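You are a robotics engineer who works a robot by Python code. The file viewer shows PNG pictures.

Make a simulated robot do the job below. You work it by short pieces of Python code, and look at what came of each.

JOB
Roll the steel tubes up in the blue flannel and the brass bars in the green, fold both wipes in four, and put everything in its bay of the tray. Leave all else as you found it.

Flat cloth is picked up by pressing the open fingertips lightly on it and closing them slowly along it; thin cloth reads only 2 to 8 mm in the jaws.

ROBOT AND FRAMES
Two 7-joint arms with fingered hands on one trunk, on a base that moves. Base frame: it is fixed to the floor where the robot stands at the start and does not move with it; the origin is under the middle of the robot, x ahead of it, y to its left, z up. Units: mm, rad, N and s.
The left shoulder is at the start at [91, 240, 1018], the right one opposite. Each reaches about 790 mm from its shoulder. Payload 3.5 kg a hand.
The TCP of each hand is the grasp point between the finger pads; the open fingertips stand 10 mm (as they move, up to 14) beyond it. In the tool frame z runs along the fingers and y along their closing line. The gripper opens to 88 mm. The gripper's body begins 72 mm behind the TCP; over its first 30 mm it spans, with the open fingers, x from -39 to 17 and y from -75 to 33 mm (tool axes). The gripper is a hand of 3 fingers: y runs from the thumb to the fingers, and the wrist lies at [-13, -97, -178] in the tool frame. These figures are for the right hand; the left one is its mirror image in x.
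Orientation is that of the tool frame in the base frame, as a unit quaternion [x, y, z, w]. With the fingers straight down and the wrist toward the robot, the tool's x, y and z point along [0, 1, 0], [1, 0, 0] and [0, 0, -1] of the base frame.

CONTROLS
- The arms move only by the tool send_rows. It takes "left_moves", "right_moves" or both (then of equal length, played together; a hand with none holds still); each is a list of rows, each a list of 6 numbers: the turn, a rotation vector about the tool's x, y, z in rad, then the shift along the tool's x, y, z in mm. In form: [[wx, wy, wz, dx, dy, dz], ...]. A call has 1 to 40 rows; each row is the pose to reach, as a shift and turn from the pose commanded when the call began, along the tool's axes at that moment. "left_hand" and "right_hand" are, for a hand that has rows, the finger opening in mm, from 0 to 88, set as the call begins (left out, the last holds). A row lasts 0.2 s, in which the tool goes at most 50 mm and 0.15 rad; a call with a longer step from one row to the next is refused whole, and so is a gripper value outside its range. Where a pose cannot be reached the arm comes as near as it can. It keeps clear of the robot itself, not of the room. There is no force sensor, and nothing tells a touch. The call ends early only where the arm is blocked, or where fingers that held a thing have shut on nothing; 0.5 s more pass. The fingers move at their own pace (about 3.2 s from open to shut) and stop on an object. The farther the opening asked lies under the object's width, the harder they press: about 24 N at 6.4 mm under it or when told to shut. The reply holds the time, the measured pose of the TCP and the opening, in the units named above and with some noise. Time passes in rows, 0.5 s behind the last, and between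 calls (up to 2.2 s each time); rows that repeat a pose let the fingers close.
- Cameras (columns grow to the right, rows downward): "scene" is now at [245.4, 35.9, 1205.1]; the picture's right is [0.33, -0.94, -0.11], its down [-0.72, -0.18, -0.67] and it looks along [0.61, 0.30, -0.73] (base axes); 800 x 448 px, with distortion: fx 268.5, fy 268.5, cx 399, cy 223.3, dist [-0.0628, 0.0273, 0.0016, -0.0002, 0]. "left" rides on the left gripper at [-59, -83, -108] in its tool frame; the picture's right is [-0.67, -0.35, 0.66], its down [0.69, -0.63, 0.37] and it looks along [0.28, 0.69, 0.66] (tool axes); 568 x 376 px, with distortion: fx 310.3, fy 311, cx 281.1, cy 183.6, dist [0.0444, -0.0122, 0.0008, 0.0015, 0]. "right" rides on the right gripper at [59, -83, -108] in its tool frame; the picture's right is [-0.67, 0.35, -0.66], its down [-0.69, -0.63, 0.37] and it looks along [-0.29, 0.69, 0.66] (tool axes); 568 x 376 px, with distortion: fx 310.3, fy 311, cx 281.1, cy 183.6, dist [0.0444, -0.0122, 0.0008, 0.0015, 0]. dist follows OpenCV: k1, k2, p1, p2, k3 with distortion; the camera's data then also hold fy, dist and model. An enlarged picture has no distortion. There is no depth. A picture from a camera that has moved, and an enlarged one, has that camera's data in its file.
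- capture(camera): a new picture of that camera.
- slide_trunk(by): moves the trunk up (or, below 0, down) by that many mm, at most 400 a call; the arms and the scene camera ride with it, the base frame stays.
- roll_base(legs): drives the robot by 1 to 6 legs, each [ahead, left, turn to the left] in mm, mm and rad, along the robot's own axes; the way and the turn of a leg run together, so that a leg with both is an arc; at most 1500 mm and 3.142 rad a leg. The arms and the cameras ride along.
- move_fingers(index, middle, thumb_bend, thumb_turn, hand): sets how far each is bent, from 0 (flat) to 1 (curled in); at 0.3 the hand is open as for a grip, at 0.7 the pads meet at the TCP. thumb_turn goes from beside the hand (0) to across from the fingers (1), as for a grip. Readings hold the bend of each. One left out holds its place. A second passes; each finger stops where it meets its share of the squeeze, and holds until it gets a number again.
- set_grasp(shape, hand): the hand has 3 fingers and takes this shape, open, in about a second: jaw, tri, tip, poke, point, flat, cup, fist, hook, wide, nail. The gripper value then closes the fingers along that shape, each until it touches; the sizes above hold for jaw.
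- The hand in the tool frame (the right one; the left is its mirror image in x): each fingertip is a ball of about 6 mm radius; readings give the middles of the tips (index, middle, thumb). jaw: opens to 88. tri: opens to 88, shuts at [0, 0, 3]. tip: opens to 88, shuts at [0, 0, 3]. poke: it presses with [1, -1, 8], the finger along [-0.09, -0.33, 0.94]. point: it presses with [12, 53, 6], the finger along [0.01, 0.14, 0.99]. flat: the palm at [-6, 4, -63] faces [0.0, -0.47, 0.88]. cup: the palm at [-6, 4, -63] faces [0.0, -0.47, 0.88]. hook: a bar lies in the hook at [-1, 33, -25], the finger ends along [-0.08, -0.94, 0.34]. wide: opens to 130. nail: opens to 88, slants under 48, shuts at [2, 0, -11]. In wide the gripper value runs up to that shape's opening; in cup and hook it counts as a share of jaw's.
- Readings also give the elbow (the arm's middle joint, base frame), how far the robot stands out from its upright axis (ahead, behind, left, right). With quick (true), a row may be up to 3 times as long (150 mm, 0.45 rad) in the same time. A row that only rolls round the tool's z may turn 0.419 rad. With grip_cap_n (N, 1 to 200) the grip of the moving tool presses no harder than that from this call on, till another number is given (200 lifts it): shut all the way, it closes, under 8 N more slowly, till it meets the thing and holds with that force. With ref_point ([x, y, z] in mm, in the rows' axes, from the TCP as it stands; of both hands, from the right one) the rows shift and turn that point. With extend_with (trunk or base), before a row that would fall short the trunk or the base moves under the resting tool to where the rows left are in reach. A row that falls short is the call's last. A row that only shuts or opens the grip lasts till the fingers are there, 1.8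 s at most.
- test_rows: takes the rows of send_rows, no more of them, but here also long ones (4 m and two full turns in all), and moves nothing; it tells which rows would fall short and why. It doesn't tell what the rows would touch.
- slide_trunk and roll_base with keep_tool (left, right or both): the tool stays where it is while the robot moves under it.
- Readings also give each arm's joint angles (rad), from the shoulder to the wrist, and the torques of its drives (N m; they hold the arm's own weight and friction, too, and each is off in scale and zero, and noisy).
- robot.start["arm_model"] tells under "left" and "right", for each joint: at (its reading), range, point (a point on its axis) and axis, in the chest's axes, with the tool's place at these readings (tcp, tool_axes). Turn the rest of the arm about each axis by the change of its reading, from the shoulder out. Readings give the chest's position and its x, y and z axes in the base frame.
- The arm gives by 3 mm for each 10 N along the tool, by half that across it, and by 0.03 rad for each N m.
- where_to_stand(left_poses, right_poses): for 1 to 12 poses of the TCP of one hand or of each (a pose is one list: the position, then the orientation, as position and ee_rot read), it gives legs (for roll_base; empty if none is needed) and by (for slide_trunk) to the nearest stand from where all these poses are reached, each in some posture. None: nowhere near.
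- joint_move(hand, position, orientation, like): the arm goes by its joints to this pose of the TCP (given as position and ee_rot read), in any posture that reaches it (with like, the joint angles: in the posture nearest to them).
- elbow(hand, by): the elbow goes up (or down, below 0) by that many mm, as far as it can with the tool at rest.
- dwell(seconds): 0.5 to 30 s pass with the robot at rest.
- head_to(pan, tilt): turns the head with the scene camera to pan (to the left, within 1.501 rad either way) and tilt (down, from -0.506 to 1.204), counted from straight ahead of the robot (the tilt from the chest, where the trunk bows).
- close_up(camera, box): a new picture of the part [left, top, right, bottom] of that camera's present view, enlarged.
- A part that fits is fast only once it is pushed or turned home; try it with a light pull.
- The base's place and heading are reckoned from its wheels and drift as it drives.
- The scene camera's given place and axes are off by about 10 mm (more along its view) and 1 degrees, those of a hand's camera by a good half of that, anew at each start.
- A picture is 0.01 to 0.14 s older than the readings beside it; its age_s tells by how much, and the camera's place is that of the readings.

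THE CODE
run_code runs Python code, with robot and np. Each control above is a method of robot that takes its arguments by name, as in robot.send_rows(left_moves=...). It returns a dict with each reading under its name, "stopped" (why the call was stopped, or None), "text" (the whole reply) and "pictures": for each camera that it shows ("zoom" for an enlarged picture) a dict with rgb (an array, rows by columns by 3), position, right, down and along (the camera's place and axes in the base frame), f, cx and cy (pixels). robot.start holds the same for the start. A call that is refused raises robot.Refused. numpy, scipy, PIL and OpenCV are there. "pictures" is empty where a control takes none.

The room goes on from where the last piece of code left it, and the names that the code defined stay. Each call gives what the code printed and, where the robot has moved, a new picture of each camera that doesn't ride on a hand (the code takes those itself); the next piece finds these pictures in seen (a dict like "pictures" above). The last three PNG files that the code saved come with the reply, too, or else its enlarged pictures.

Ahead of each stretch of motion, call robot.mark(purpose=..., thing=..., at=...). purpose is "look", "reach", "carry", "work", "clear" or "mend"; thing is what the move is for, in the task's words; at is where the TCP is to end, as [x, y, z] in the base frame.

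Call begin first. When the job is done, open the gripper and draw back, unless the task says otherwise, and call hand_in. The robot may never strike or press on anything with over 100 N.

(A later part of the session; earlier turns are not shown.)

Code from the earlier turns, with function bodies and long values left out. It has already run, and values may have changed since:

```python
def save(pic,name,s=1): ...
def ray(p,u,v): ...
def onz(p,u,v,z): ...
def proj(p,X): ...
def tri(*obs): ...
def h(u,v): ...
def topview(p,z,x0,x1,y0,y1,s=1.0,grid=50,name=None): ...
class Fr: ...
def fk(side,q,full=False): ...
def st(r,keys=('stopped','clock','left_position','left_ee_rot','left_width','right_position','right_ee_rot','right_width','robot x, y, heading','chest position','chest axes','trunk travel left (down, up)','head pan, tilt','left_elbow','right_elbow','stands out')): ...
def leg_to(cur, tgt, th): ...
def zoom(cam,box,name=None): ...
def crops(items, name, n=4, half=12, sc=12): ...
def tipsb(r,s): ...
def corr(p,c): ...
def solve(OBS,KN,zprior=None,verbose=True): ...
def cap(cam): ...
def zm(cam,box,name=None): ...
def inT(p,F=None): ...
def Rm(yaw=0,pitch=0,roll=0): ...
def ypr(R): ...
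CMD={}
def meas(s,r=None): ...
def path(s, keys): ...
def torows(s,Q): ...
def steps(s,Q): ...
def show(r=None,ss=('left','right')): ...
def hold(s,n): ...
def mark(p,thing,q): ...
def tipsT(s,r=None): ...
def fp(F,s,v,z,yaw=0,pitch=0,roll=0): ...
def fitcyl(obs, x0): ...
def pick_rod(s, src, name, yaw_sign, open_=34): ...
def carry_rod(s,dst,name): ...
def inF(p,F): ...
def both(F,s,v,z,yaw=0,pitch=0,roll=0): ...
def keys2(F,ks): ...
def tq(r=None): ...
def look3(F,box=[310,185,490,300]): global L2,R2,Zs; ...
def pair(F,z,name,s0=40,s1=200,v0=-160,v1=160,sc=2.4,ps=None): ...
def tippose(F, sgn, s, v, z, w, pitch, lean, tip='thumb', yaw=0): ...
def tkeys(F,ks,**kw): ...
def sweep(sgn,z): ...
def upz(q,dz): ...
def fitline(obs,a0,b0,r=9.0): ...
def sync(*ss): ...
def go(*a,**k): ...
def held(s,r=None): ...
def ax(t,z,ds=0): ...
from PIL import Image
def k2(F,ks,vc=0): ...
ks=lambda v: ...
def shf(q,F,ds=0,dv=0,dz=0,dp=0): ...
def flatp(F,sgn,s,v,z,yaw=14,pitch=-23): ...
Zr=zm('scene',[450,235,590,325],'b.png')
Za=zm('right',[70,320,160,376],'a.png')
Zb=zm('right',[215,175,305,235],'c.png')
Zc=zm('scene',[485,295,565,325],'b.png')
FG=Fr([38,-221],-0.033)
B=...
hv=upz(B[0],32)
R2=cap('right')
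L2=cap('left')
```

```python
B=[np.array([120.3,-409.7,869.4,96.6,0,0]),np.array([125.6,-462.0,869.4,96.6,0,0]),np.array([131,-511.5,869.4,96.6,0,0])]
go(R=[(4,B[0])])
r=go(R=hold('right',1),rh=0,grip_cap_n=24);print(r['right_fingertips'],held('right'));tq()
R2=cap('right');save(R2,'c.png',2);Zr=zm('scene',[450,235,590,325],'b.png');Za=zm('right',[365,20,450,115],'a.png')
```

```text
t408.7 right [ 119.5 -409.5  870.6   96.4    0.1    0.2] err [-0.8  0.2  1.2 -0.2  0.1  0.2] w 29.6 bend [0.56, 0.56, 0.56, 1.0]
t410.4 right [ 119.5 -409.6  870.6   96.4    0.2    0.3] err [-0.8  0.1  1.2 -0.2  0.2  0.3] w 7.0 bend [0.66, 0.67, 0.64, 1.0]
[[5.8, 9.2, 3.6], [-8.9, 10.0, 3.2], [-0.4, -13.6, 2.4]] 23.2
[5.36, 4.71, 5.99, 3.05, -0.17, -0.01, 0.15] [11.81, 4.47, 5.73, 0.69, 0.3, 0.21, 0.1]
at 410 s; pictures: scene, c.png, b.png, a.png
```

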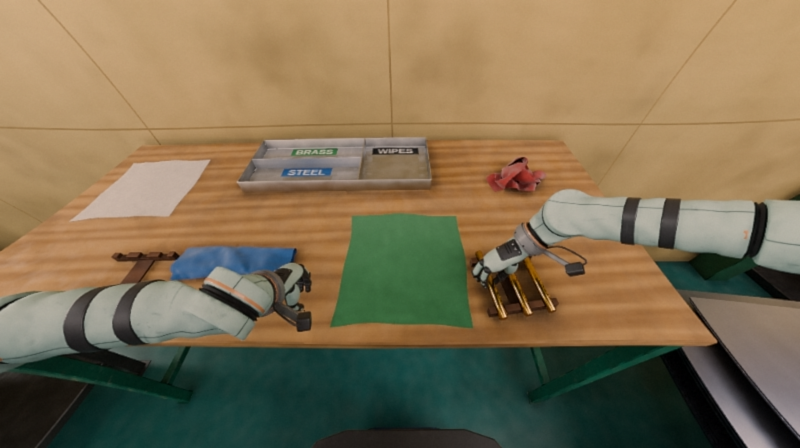

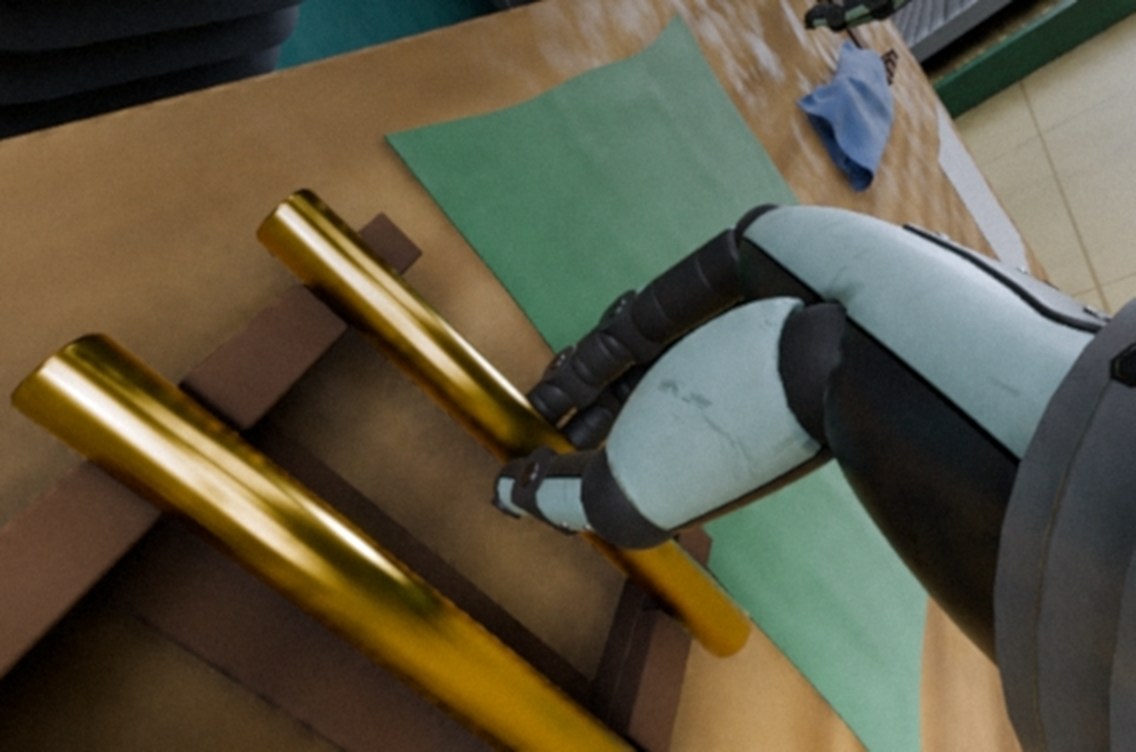

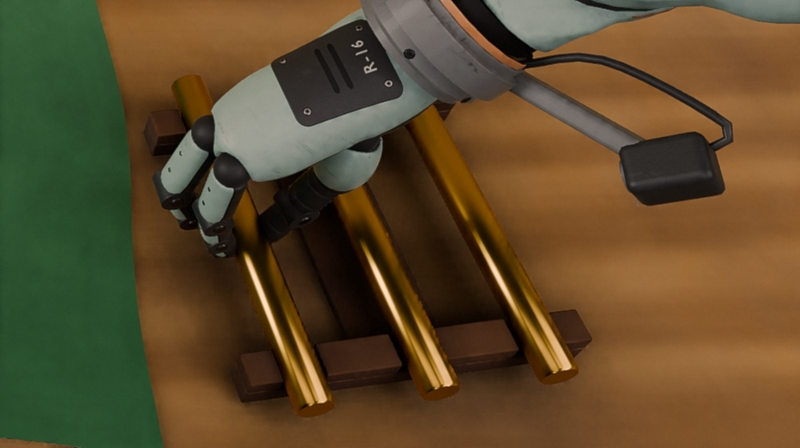

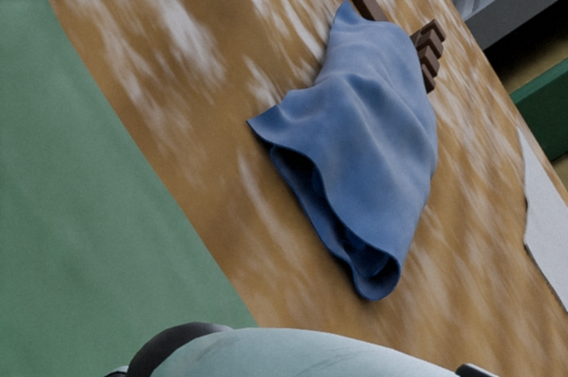

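```python
Za=zm('right',[392,42,452,100],None)
im=np.asarray(Za['rgb']).astype(float);im=255*(im/255)**0.55
Image.fromarray(im.astype(np.uint8)).resize((1136,752),Image.LANCZOS).rotate(52,expand=True).save('a.png')
```

```text
at 410 s; pictures: a.png
```

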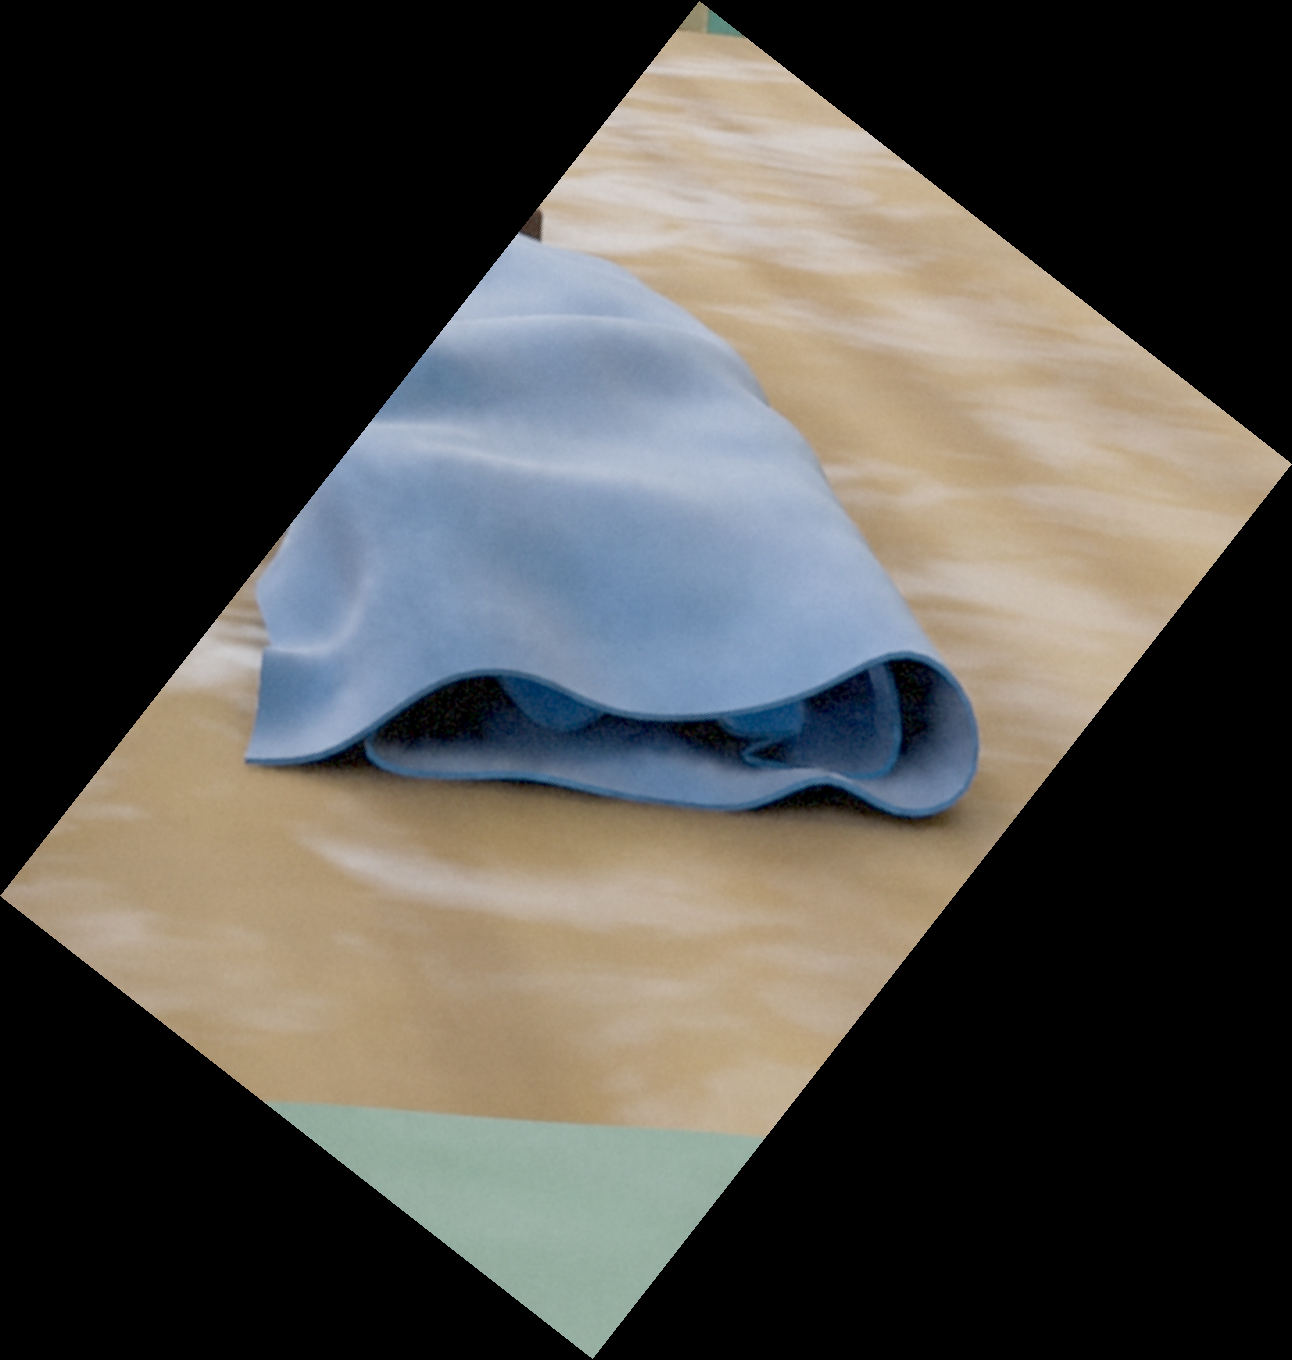

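```python
D=[fp(FG,103,-2,860.0),fp(FG,70,-2,860.0),fp(FG,37,-2,860.0)]
carry_rod('right',D[0],'brass bars');print(held('right'))
R2=cap('right');save(R2,'c.png',2);L2=cap('left');save(L2,'a.png',2)
```

```text
Traceback (most recent call last):
  File "code141", line 2, in <module>
    carry_rod('right',D[0],'brass bars');print(held('right'))
    ~~~~~~~~~^^^^^^^^^^^^^^^^^^^^^^^^^^^
  File "code19", line 15, in carry_rod
    r=go(**{K:[(4,up),(15,hv),(4,dst)]});print(r[s+'_fingertips'],r[s+'_joint torques'])
  File "code53", line 7, in go
    r=_go(*a,**k)
  File "code13", line 36, in go
    r=robot.send_rows(**a,**kw);LAST['r']=r
Refused: row 11 steps farther than a row can; nothing moved
at 410 s; pictures: scene
```

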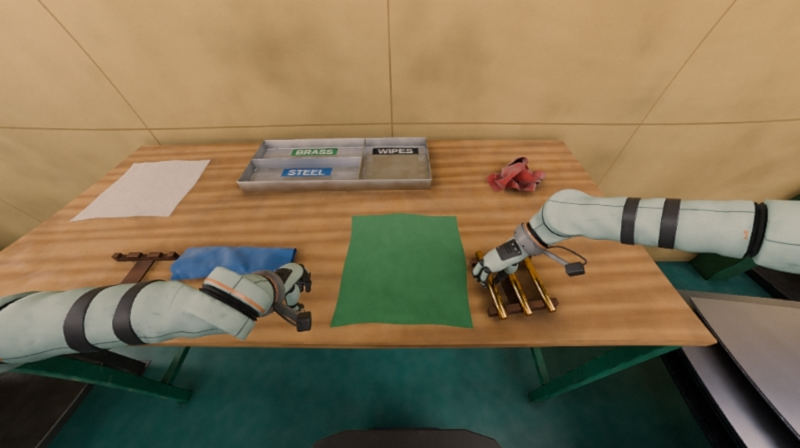

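```python
mark('carry','brass bars',D[0])
c=CMD['right'].copy();up=upz(c,32);up[3]-=1
r=go(R=[(4,up)]);print(r['right_fingertips'],held('right'));tq()
R2=cap('right');save(R2,'c.png',2)
```

```text
t411.5 right [ 120.  -409.8  902.3   95.9    0.2    0.2] err [-0.3 -0.1  0.9  0.3  0.2  0.2] w 7.0 bend [0.66, 0.66, 0.64, 1.0]
[[5.8, 9.2, 3.6], [-8.9, 10.0, 3.2], [-0.4, -13.6, 2.4]] 23.2
[5.48, 4.26, 5.98, 2.81, -0.15, -0.02, 0.13] [11.83, 3.59, 6.65, 0.0, 0.62, 0.22, 0.08]
at 412 s; pictures: scene, c.png
```

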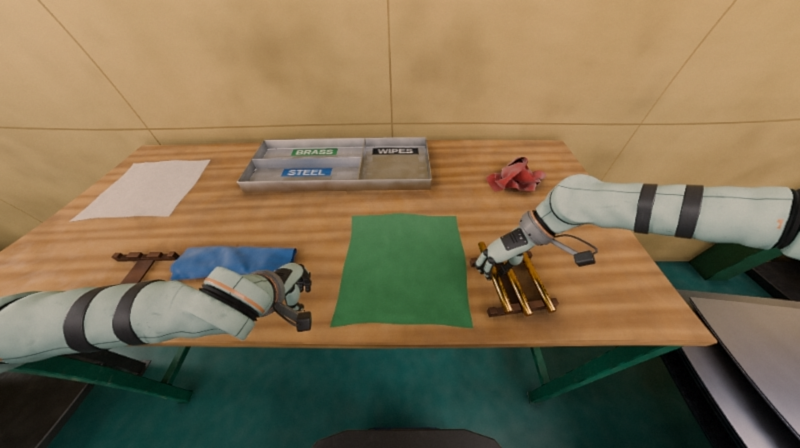

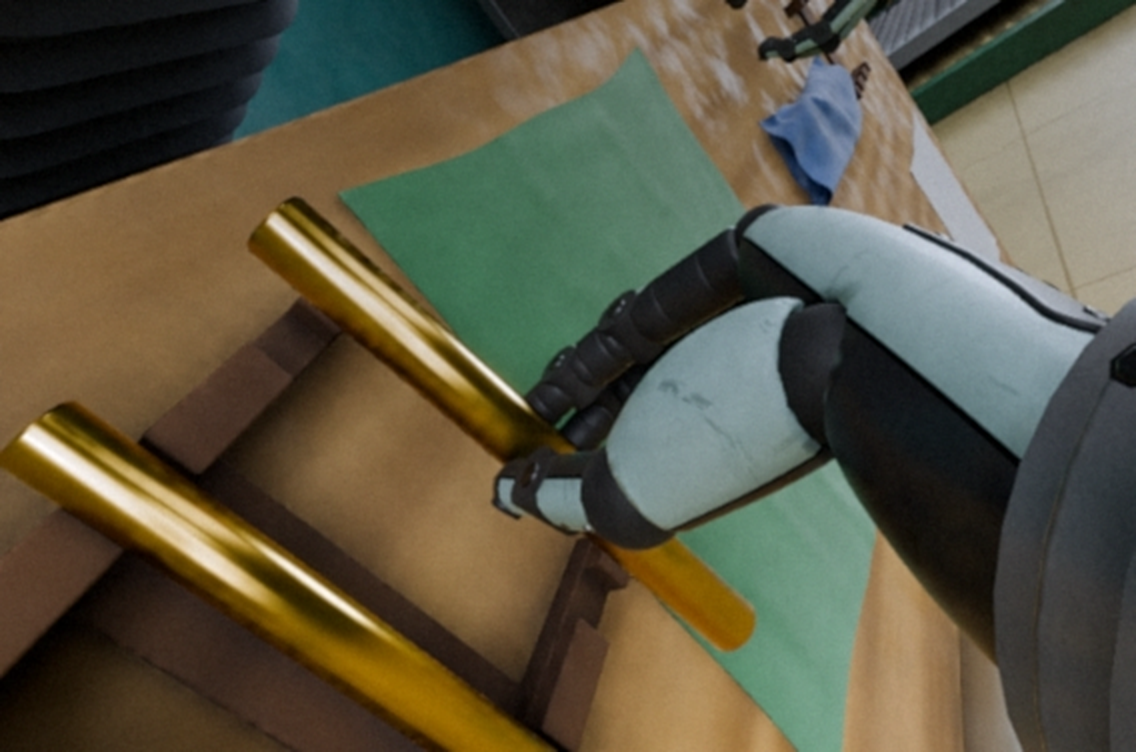

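```python
hv=upz(D[0],26);hv[3]+=1.5
r=go(R=[(17,hv),(4,D[0])]);print(r['right_fingertips'],held('right'));tq()
R2=cap('right');save(R2,'c.png',2);L2=cap('left');save(L2,'a.png',2)
```

```text
t416.1 right [ 140.2 -224.8  861.1   -1.9    0.    -0.3] err [-0.7  1.6  1.1 -0.   0.  -0.3] w 7.0 bend [0.66, 0.66, 0.64, 1.0]
[[5.8, 9.2, 3.6], [-8.9, 10.0, 3.2], [-0.4, -13.6, 2.4]] 23.2
[5.47, 4.43, 5.97, 2.74, -0.18, 0.01, 0.11] [12.23, 2.83, 5.6, 1.03, -0.39, -0.18, 0.14]
at 416 s; pictures: scene, c.png, a.png
```

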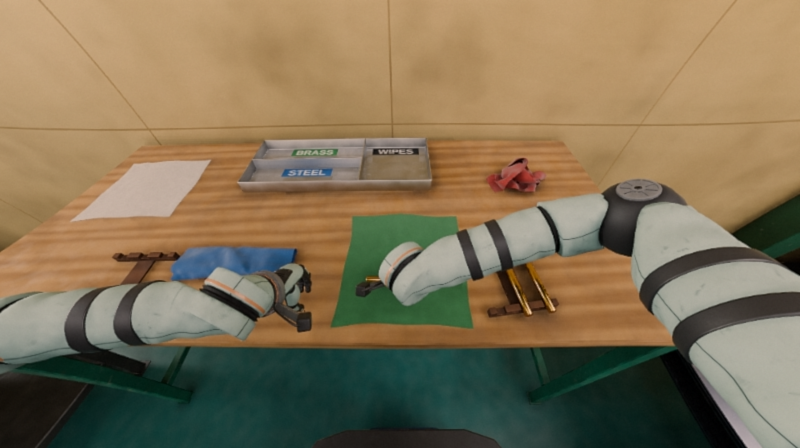

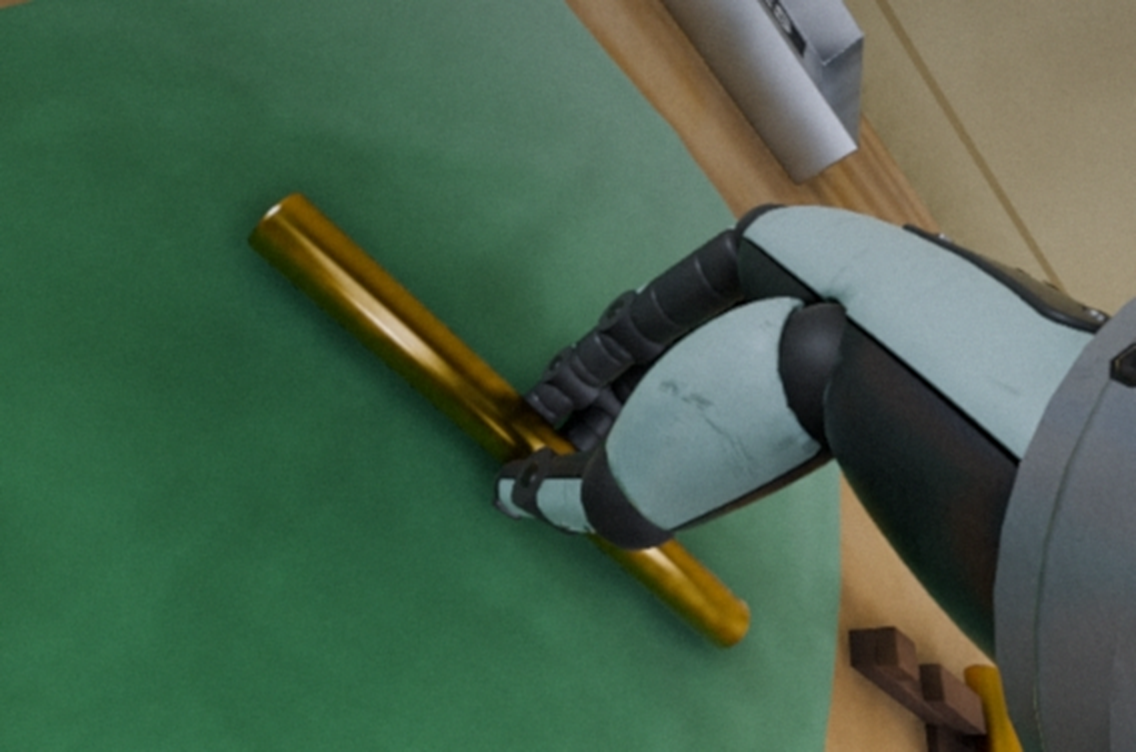

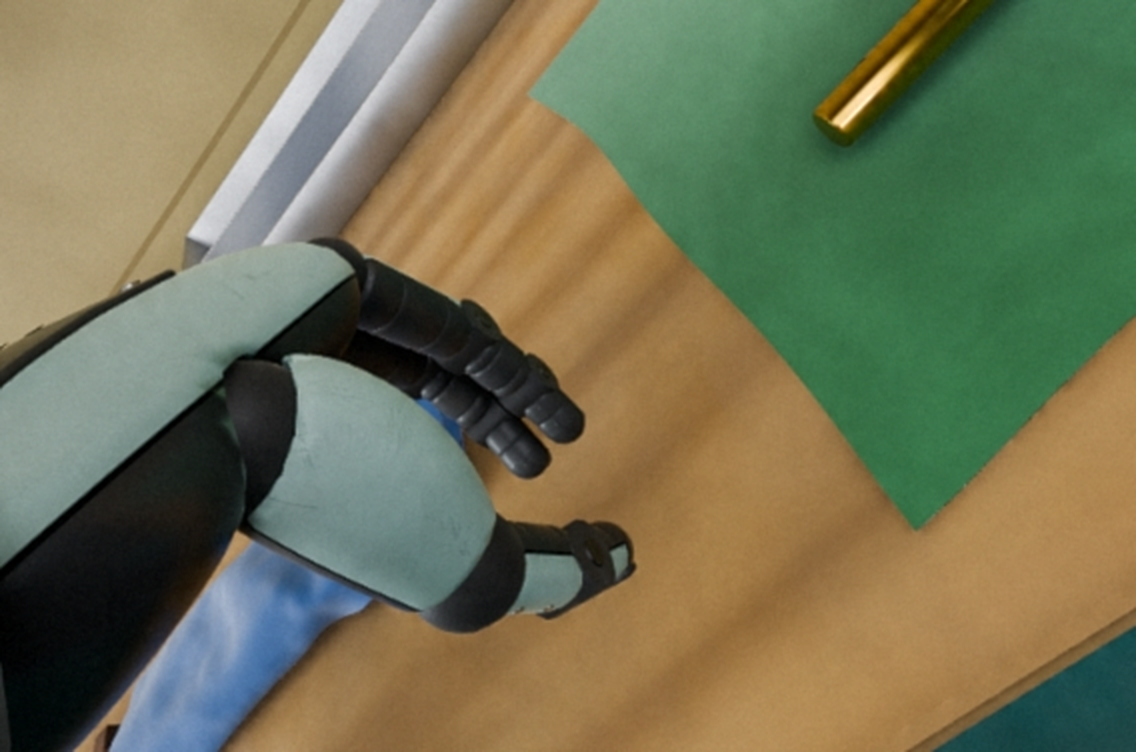

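```python
def fetch(src):
    c=CMD['right'].copy()
    mark('clear','brass bars',upz(c,30));go(R=hold('right',2),rh=21,quiet=True)
    mark('reach','brass bars',src)
    up=upz(c,26);up[3]+=1.5
    go(R=[(3,up)],quiet=True)
    hv=upz(src,36);hv[3]-=1.5
    go(R=[(17,hv),(4,src)],rh=30)
    r=go(R=hold('right',1),rh=0,grip_cap_n=24);print(r['right_fingertips'],held('right'))
def fetch(src):
    c=CMD['right'].copy()
    mark('clear','brass bars',upz(c,30));go(R=hold('right',2),rh=22,quiet=True)
    mark('reach','brass bars',src)
    up=upz(c,28);up[3]+=1.5
    mid=(c+src)/2;mid[2]=906
    go(R=[(3,up),(8,mid)],quiet=True) if False else None
    hv=upz(src,36);hv[3]-=1.5
    go(R=[(3,up),(17,hv)],quiet=True)
    go(R=[(4,src)],rh=29)
    r=go(R=hold('right',1),rh=0,grip_cap_n=24);print(r['right_fingertips'],held('right'))
B[1][1]-=0.8;B[2][1]-=0.8
fetch(B[1])
R2=cap('right');save(R2,'c.png',2);Zg=zm('scene',[320,235,590,335],'b.png')
```

```text
t424.0 right [ 125.  -462.8  871.1   96.7   -0.     0.1] err [-0.6  0.   1.7  0.1 -0.   0.1] w 28.1 bend [0.57, 0.57, 0.59, 1.0]
t425.3 right [ 124.6 -462.5  871.    96.7    0.     0. ] err [-1.   0.3  1.6  0.1  0.   0. ] w 11.5 bend [0.65, 0.65, 0.65, 1.0]
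[[3.6, 10.4, 3.4], [-9.2, 12.2, 2.9], [-0.2, -11.2, 1.6]] 22.5
at 425 s; pictures: scene, c.png, b.png
```

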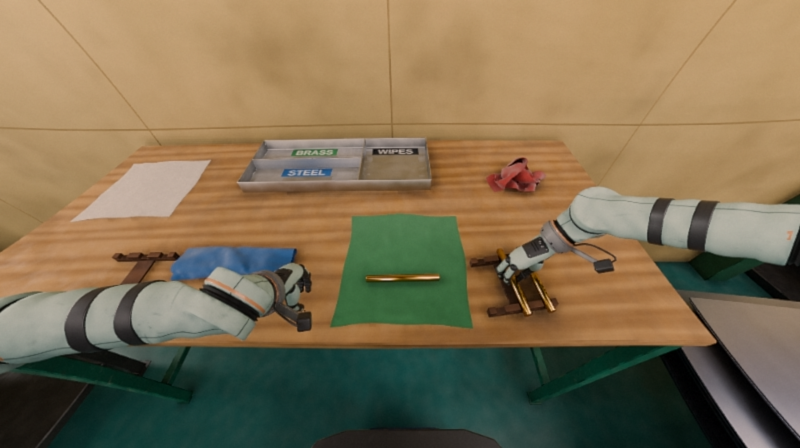

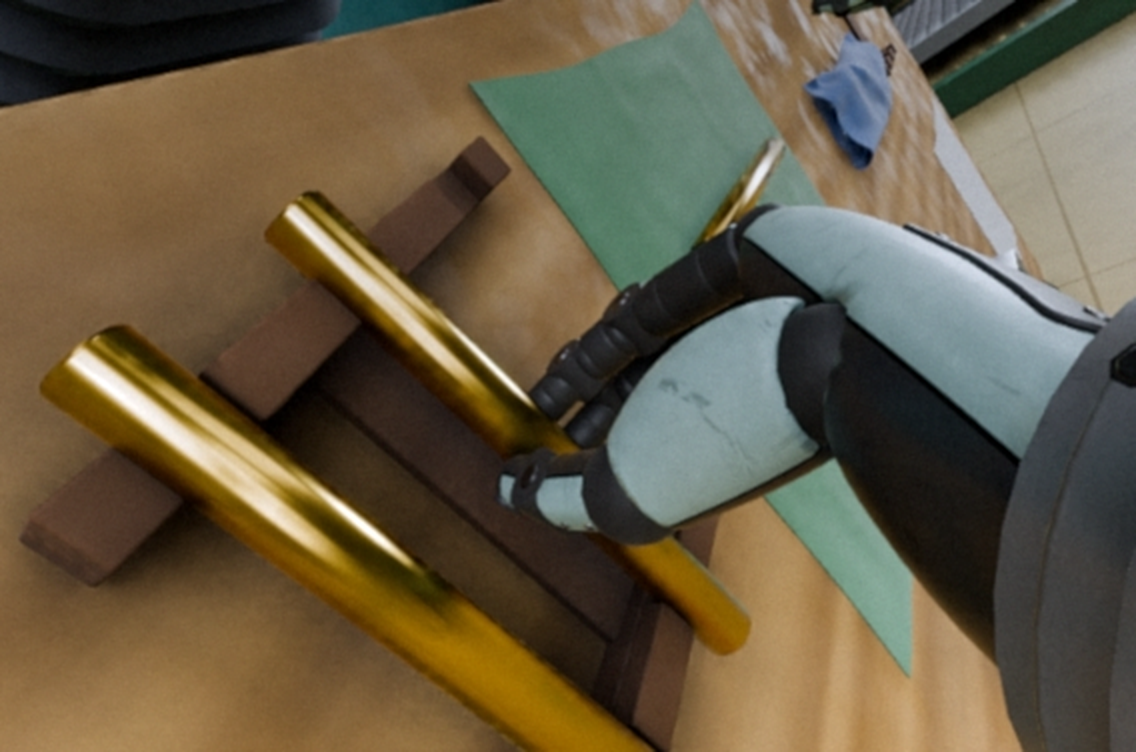

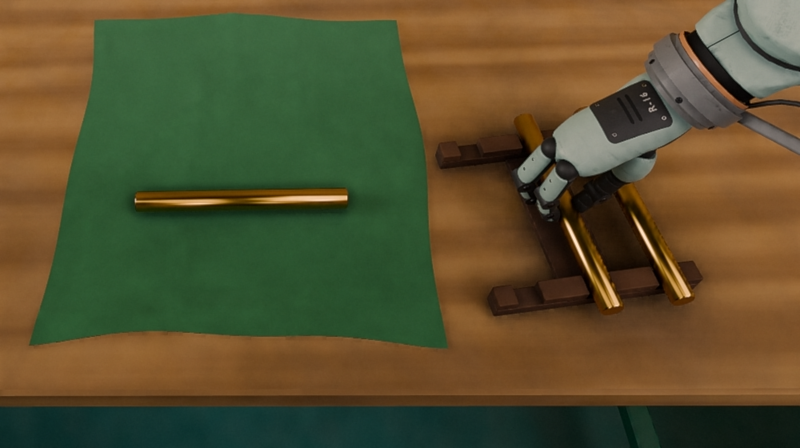

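```python
e=[onz(inF(Zg,FG),*q,859) for q in[(136,201),(349,196)]];print(np.round(e,1))
s1=(e[0][0]+e[1][0])/2;v1=(e[0][1]+e[1][1])/2
def carry(dst):
    c=CMD['right'].copy();mark('carry','brass bars',dst)
    up=upz(c,34);up[3]-=1.5;hv=upz(dst,32);hv[3]+=1.5
    r=go(R=[(4,up),(17,hv),(4,dst)]);print(r['right_fingertips'],held('right'))
assert 95<s1<110
D[1]=fp(FG,s1-33,-2,860.0);D[2]=fp(FG,s1-66,-2,860.0)
carry(D[1])
R2=cap('right');save(R2,'a.png',2)
fetch(B[2])
R2=cap('right');save(R2,'c.png',2);Zg=zm('scene',[320,235,590,335],'b.png')
```

```text
[[ 99.2  79.2 859. ]
 [105.7 -82.8 859. ]]
t430.8 right [ 107.  -223.7  861.9   -2.    -0.1   -0.1] err [-0.3  1.6  1.9 -0.1 -0.1 -0.1] w 4.8 bend [0.74, 0.71, 0.76, 1.0]
[[4.9, -4.0, -2.3], [-8.9, 5.0, 1.9], [-1.0, 9.0, -4.6]] -8.5
t439.3 right [ 129.9 -511.9  871.    96.3   -0.     0.1] err [-1.1  0.4  1.6 -0.3 -0.   0.1] w 26.6 bend [0.57, 0.57, 0.58, 1.0]
t440.8 right [ 129.5 -512.1  870.7   96.3   -0.     0.2] err [-1.5  0.2  1.3 -0.3 -0.   0.2] w 8.1 bend [0.66, 0.66, 0.65, 1.0]
[[3.1, 9.9, 3.2], [-10.2, 11.0, 2.8], [-1.7, -11.9, 1.6]] 22.4
at 441 s; pictures: scene, a.png, c.png, b.png
```

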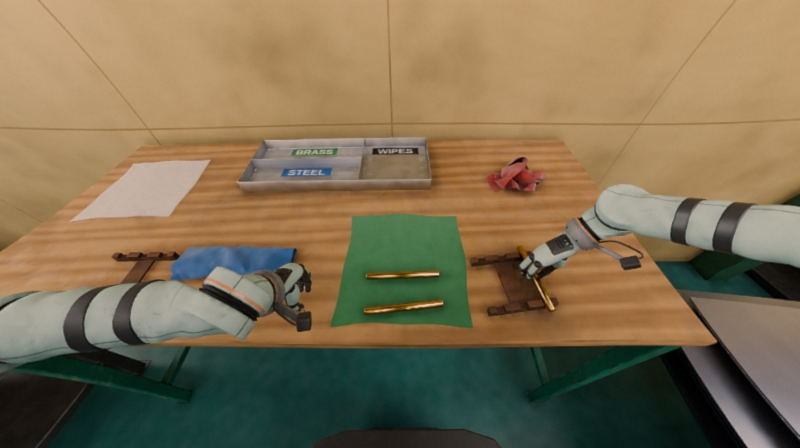

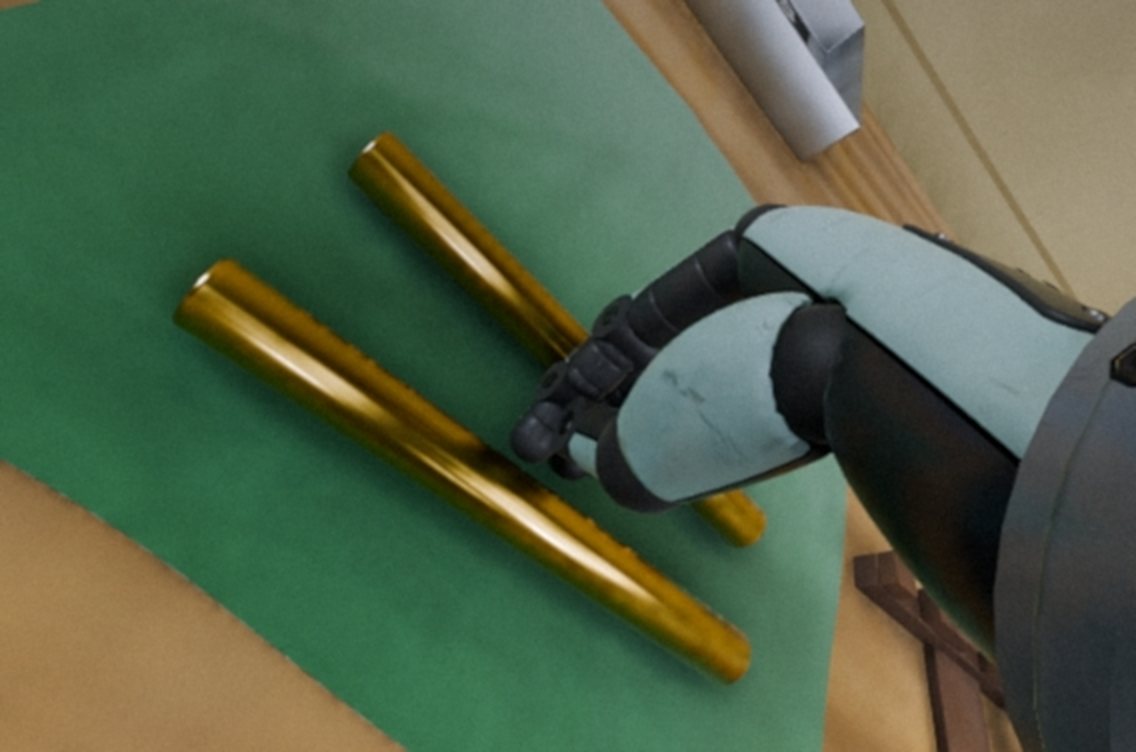

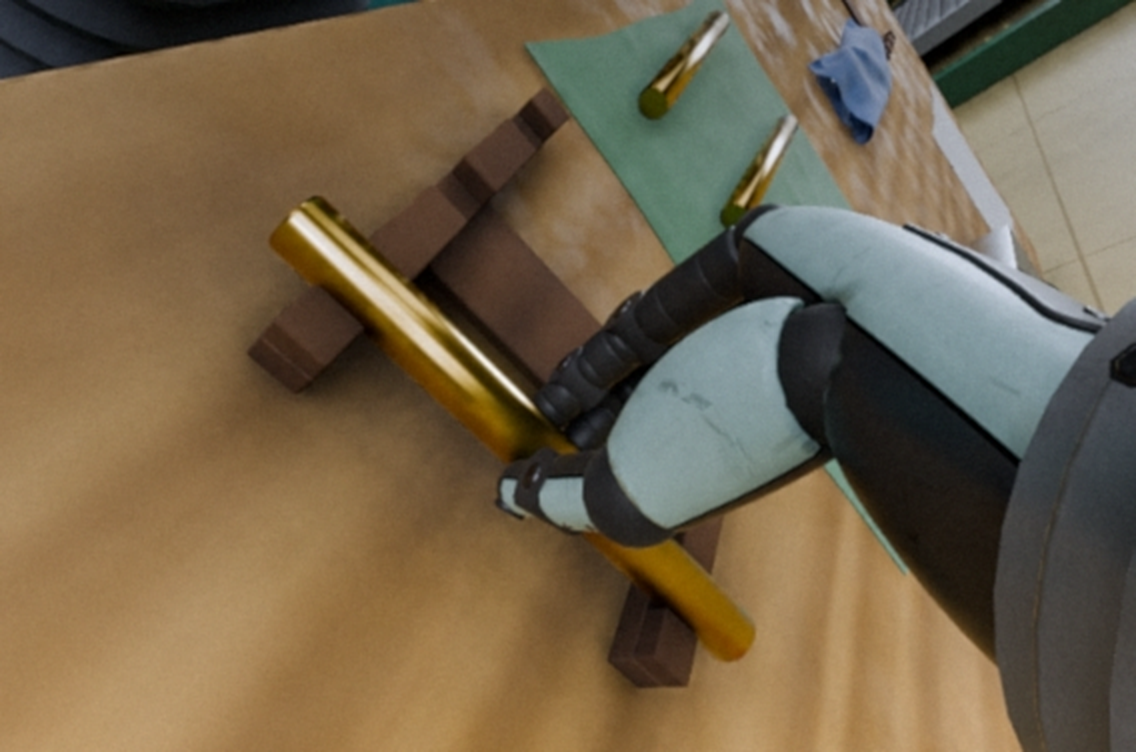

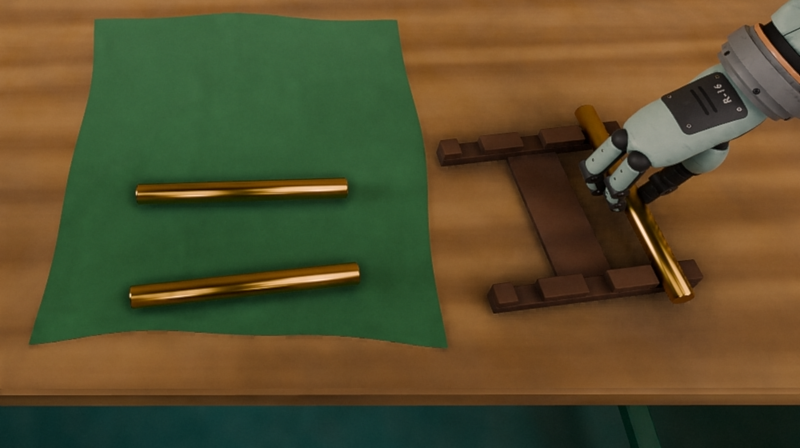

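```python
Za=zm('right',[120,85,300,245],'a.png');Zb=zm('right',[280,245,400,340],'c.png')
e=[onz(inF(Zg,FG),*q,859) for q in[(137,193),(348,187),(131,297),(359,272)]];print(np.round(e,1))
print(FG.t(tipsT('right')).round(1),tipsT('right').round(1))
```

```text
[[105.5  78.9 859. ]
 [112.8 -82.6 859. ]
 [ 23.2  74.8 859. ]
 [ 43.9 -84.8 859. ]]
[[  96.5 -278.6  867.5]
 [ 109.6 -275.6  867.9]
 [ 104.4 -299.5  869.1]] [[ 125.3 -502.6  867.5]
 [ 138.4 -500.   867.9]
 [ 132.5 -523.7  869.1]]
at 441 s; pictures: a.png, c.png
```

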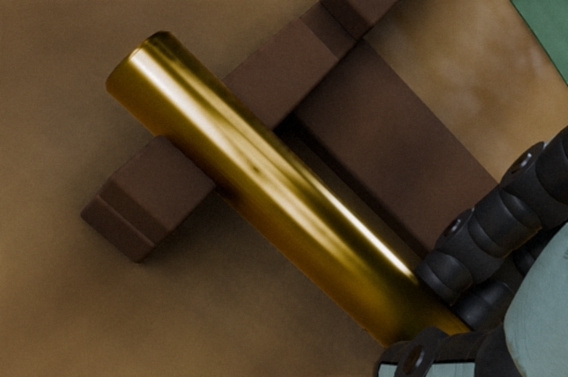

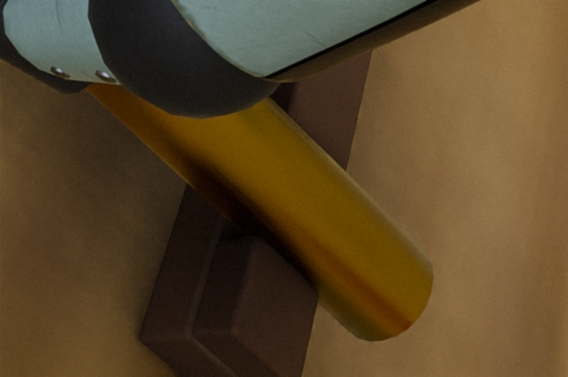

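```python
Zc=zm('scene',[505,238,575,318],'b.png')
for z in (864,866,868,870): print(z,onz(inT(Za),139,61,z).round(1),onz(inT(Zb),391,298,z).round(1),onz(inT(Zg),683,298,z).round(1),onz(inT(Zg),585,113,z).round(1))
```

```text
864 [  51.7 -516.3  864. ] [ 216.7 -498.9  864. ] [  53.9 -524.3  864. ] [ 210.2 -507.1  864. ]
866 [  52.2 -517.9  866. ] [ 214.5 -500.8  866. ] [  53.  -523.1  866. ] [ 208.7 -506.   866. ]
868 [  52.8 -519.5  868. ] [ 212.3 -502.6  868. ] [  52.2 -521.9  868. ] [ 207.3 -504.9  868. ]
870 [  53.3 -521.1  870. ] [ 210.1 -504.5  870. ] [  51.3 -520.8  870. ] [ 205.8 -503.8  870. ]
at 441 s; pictures: b.png
```

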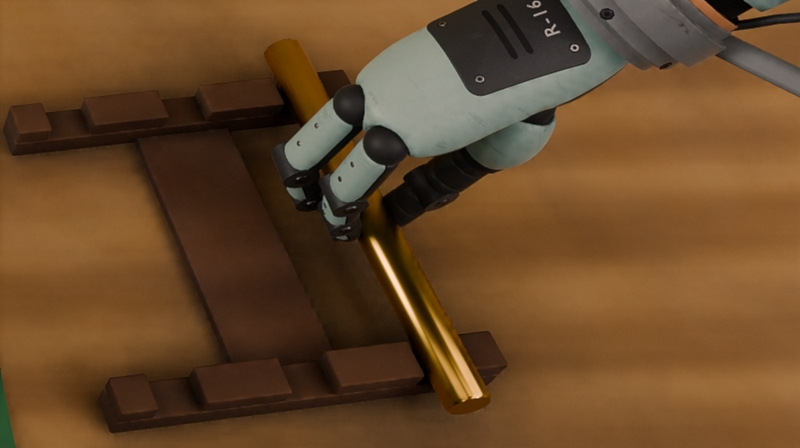

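```python
mark('mend','brass bars',upz(B[2],-2))
go(R=[(1,CMD['right']),(2,upz(B[2],-2.2))],rh=22,quiet=True)
r=go(R=hold('right',1),rh=0,grip_cap_n=18);print(r['right_fingertips'],held('right'))
assert held('right')>21
D[2]=fp(FG,72,-3,860.0,3)
carry(D[2]);tq()
R2=cap('right');save(R2,'c.png',2);L2=cap('left');save(L2,'a.png',2)
```

```text
t444.3 right [ 129.9 -511.9  867.8   96.3   -0.     0.1] err [-1.1  0.4  0.6 -0.3 -0.   0.1] w 10.4 bend [0.68, 0.67, 0.63, 1.0]
[[5.0, 9.2, 2.7], [-9.4, 9.5, 2.6], [-0.1, -13.0, 2.2]] 22.4
t450.3 right [ 108.8 -226.5  861.3    1.5    0.1   -0.2] err [-1.1 -0.1  1.3  0.4  0.1 -0.2] w 10.4 bend [0.68, 0.67, 0.64, 1.0]
[[5.0, 9.2, 2.7], [-9.4, 9.5, 2.6], [-0.1, -13.0, 2.2]] 22.4
[5.54, 4.69, 5.95, 2.92, -0.15, -0.01, 0.13] [12.21, 2.46, 6.34, 1.57, -0.52, -0.28, 0.09]
at 450 s; pictures: scene, c.png, a.png
```

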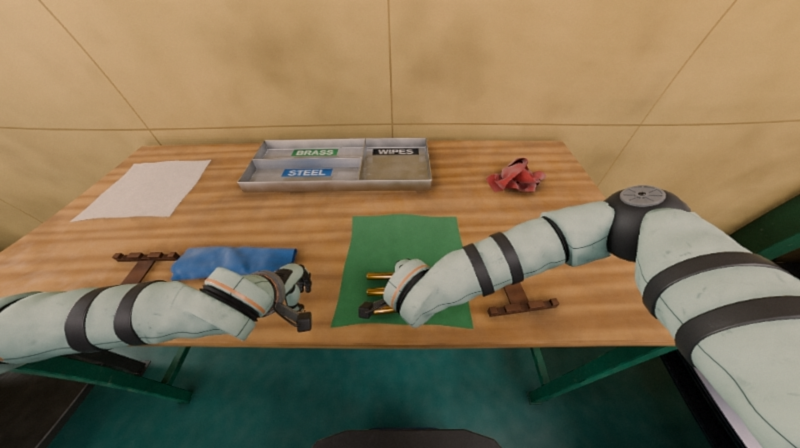

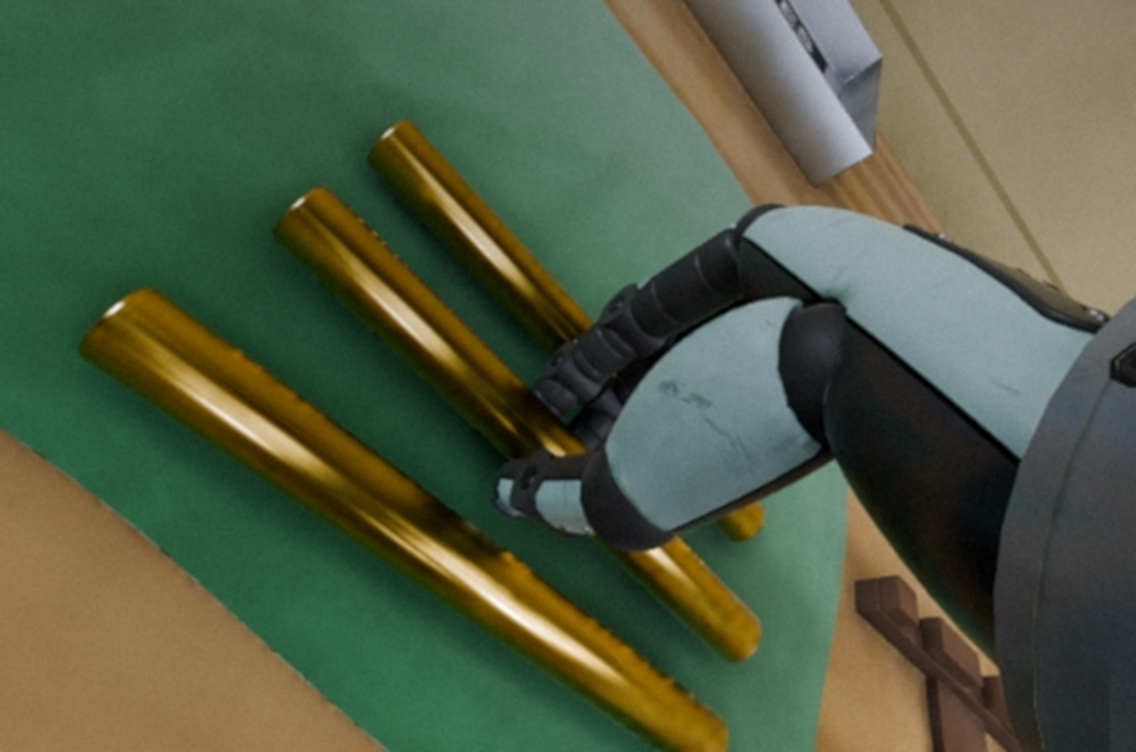

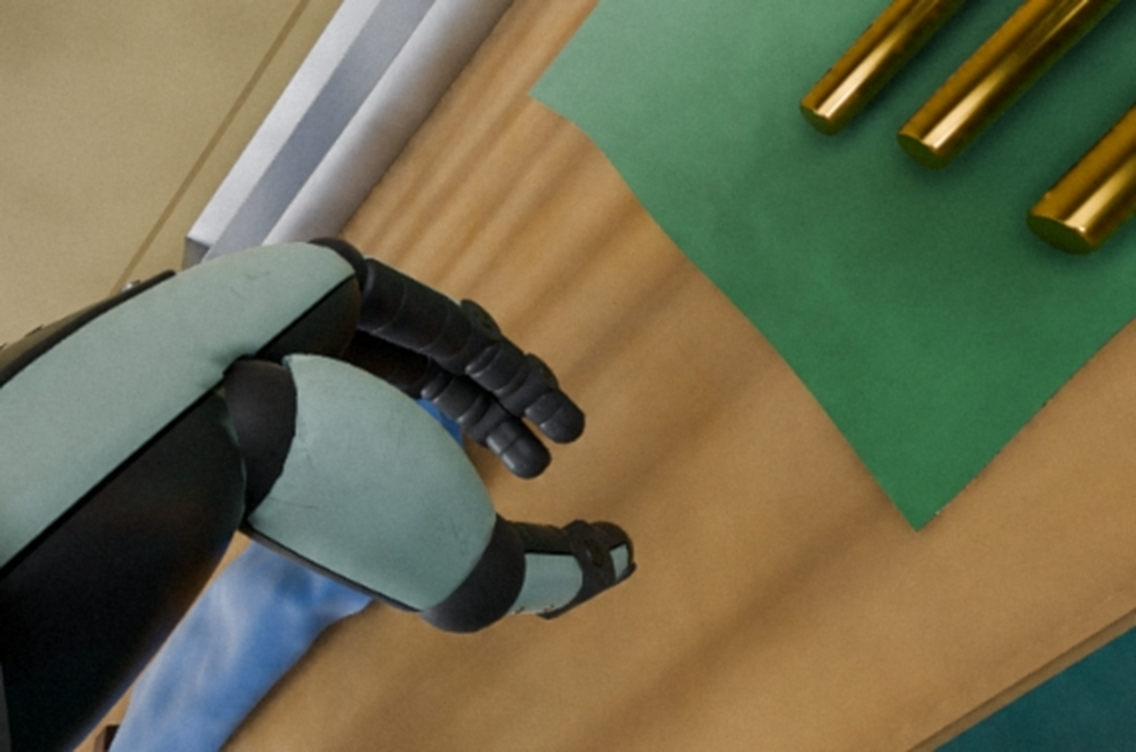

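```python
mark('clear','brass bars',upz(CMD['right'],30));go(R=hold('right',2),rh=22,quiet=True)
mark('reach','green flannel',fp(FG,8,108,858))
r=go(L=[(4,CMD['left']),(6,fp(FG,9,108,886))],R=[(3,fp(FG,71,-5,890,3)),(7,fp(FG,7,-112,886))])
look3(FG,[310,235,490,340])
pair(FG,852,'b.png',-30,150,-160,160,2.4)
```

```text
t454.4 left [  50.1 -112.7  887.2   -1.6    0.    -0.2] err [-0.5  0.6  1.2  0.3  0.  -0.2] w 24.4 bend [0.59, 0.59, 0.59, 1.0]
t454.4 right [  40.4 -333.   887.9   -1.9   -0.     0.2] err [-0.9  0.1  1.9 -0.  -0.   0.2] w 22.6 bend [0.6, 0.61, 0.59, 1.0]
at 454 s; pictures: scene, a.png, c.png, b.png
```

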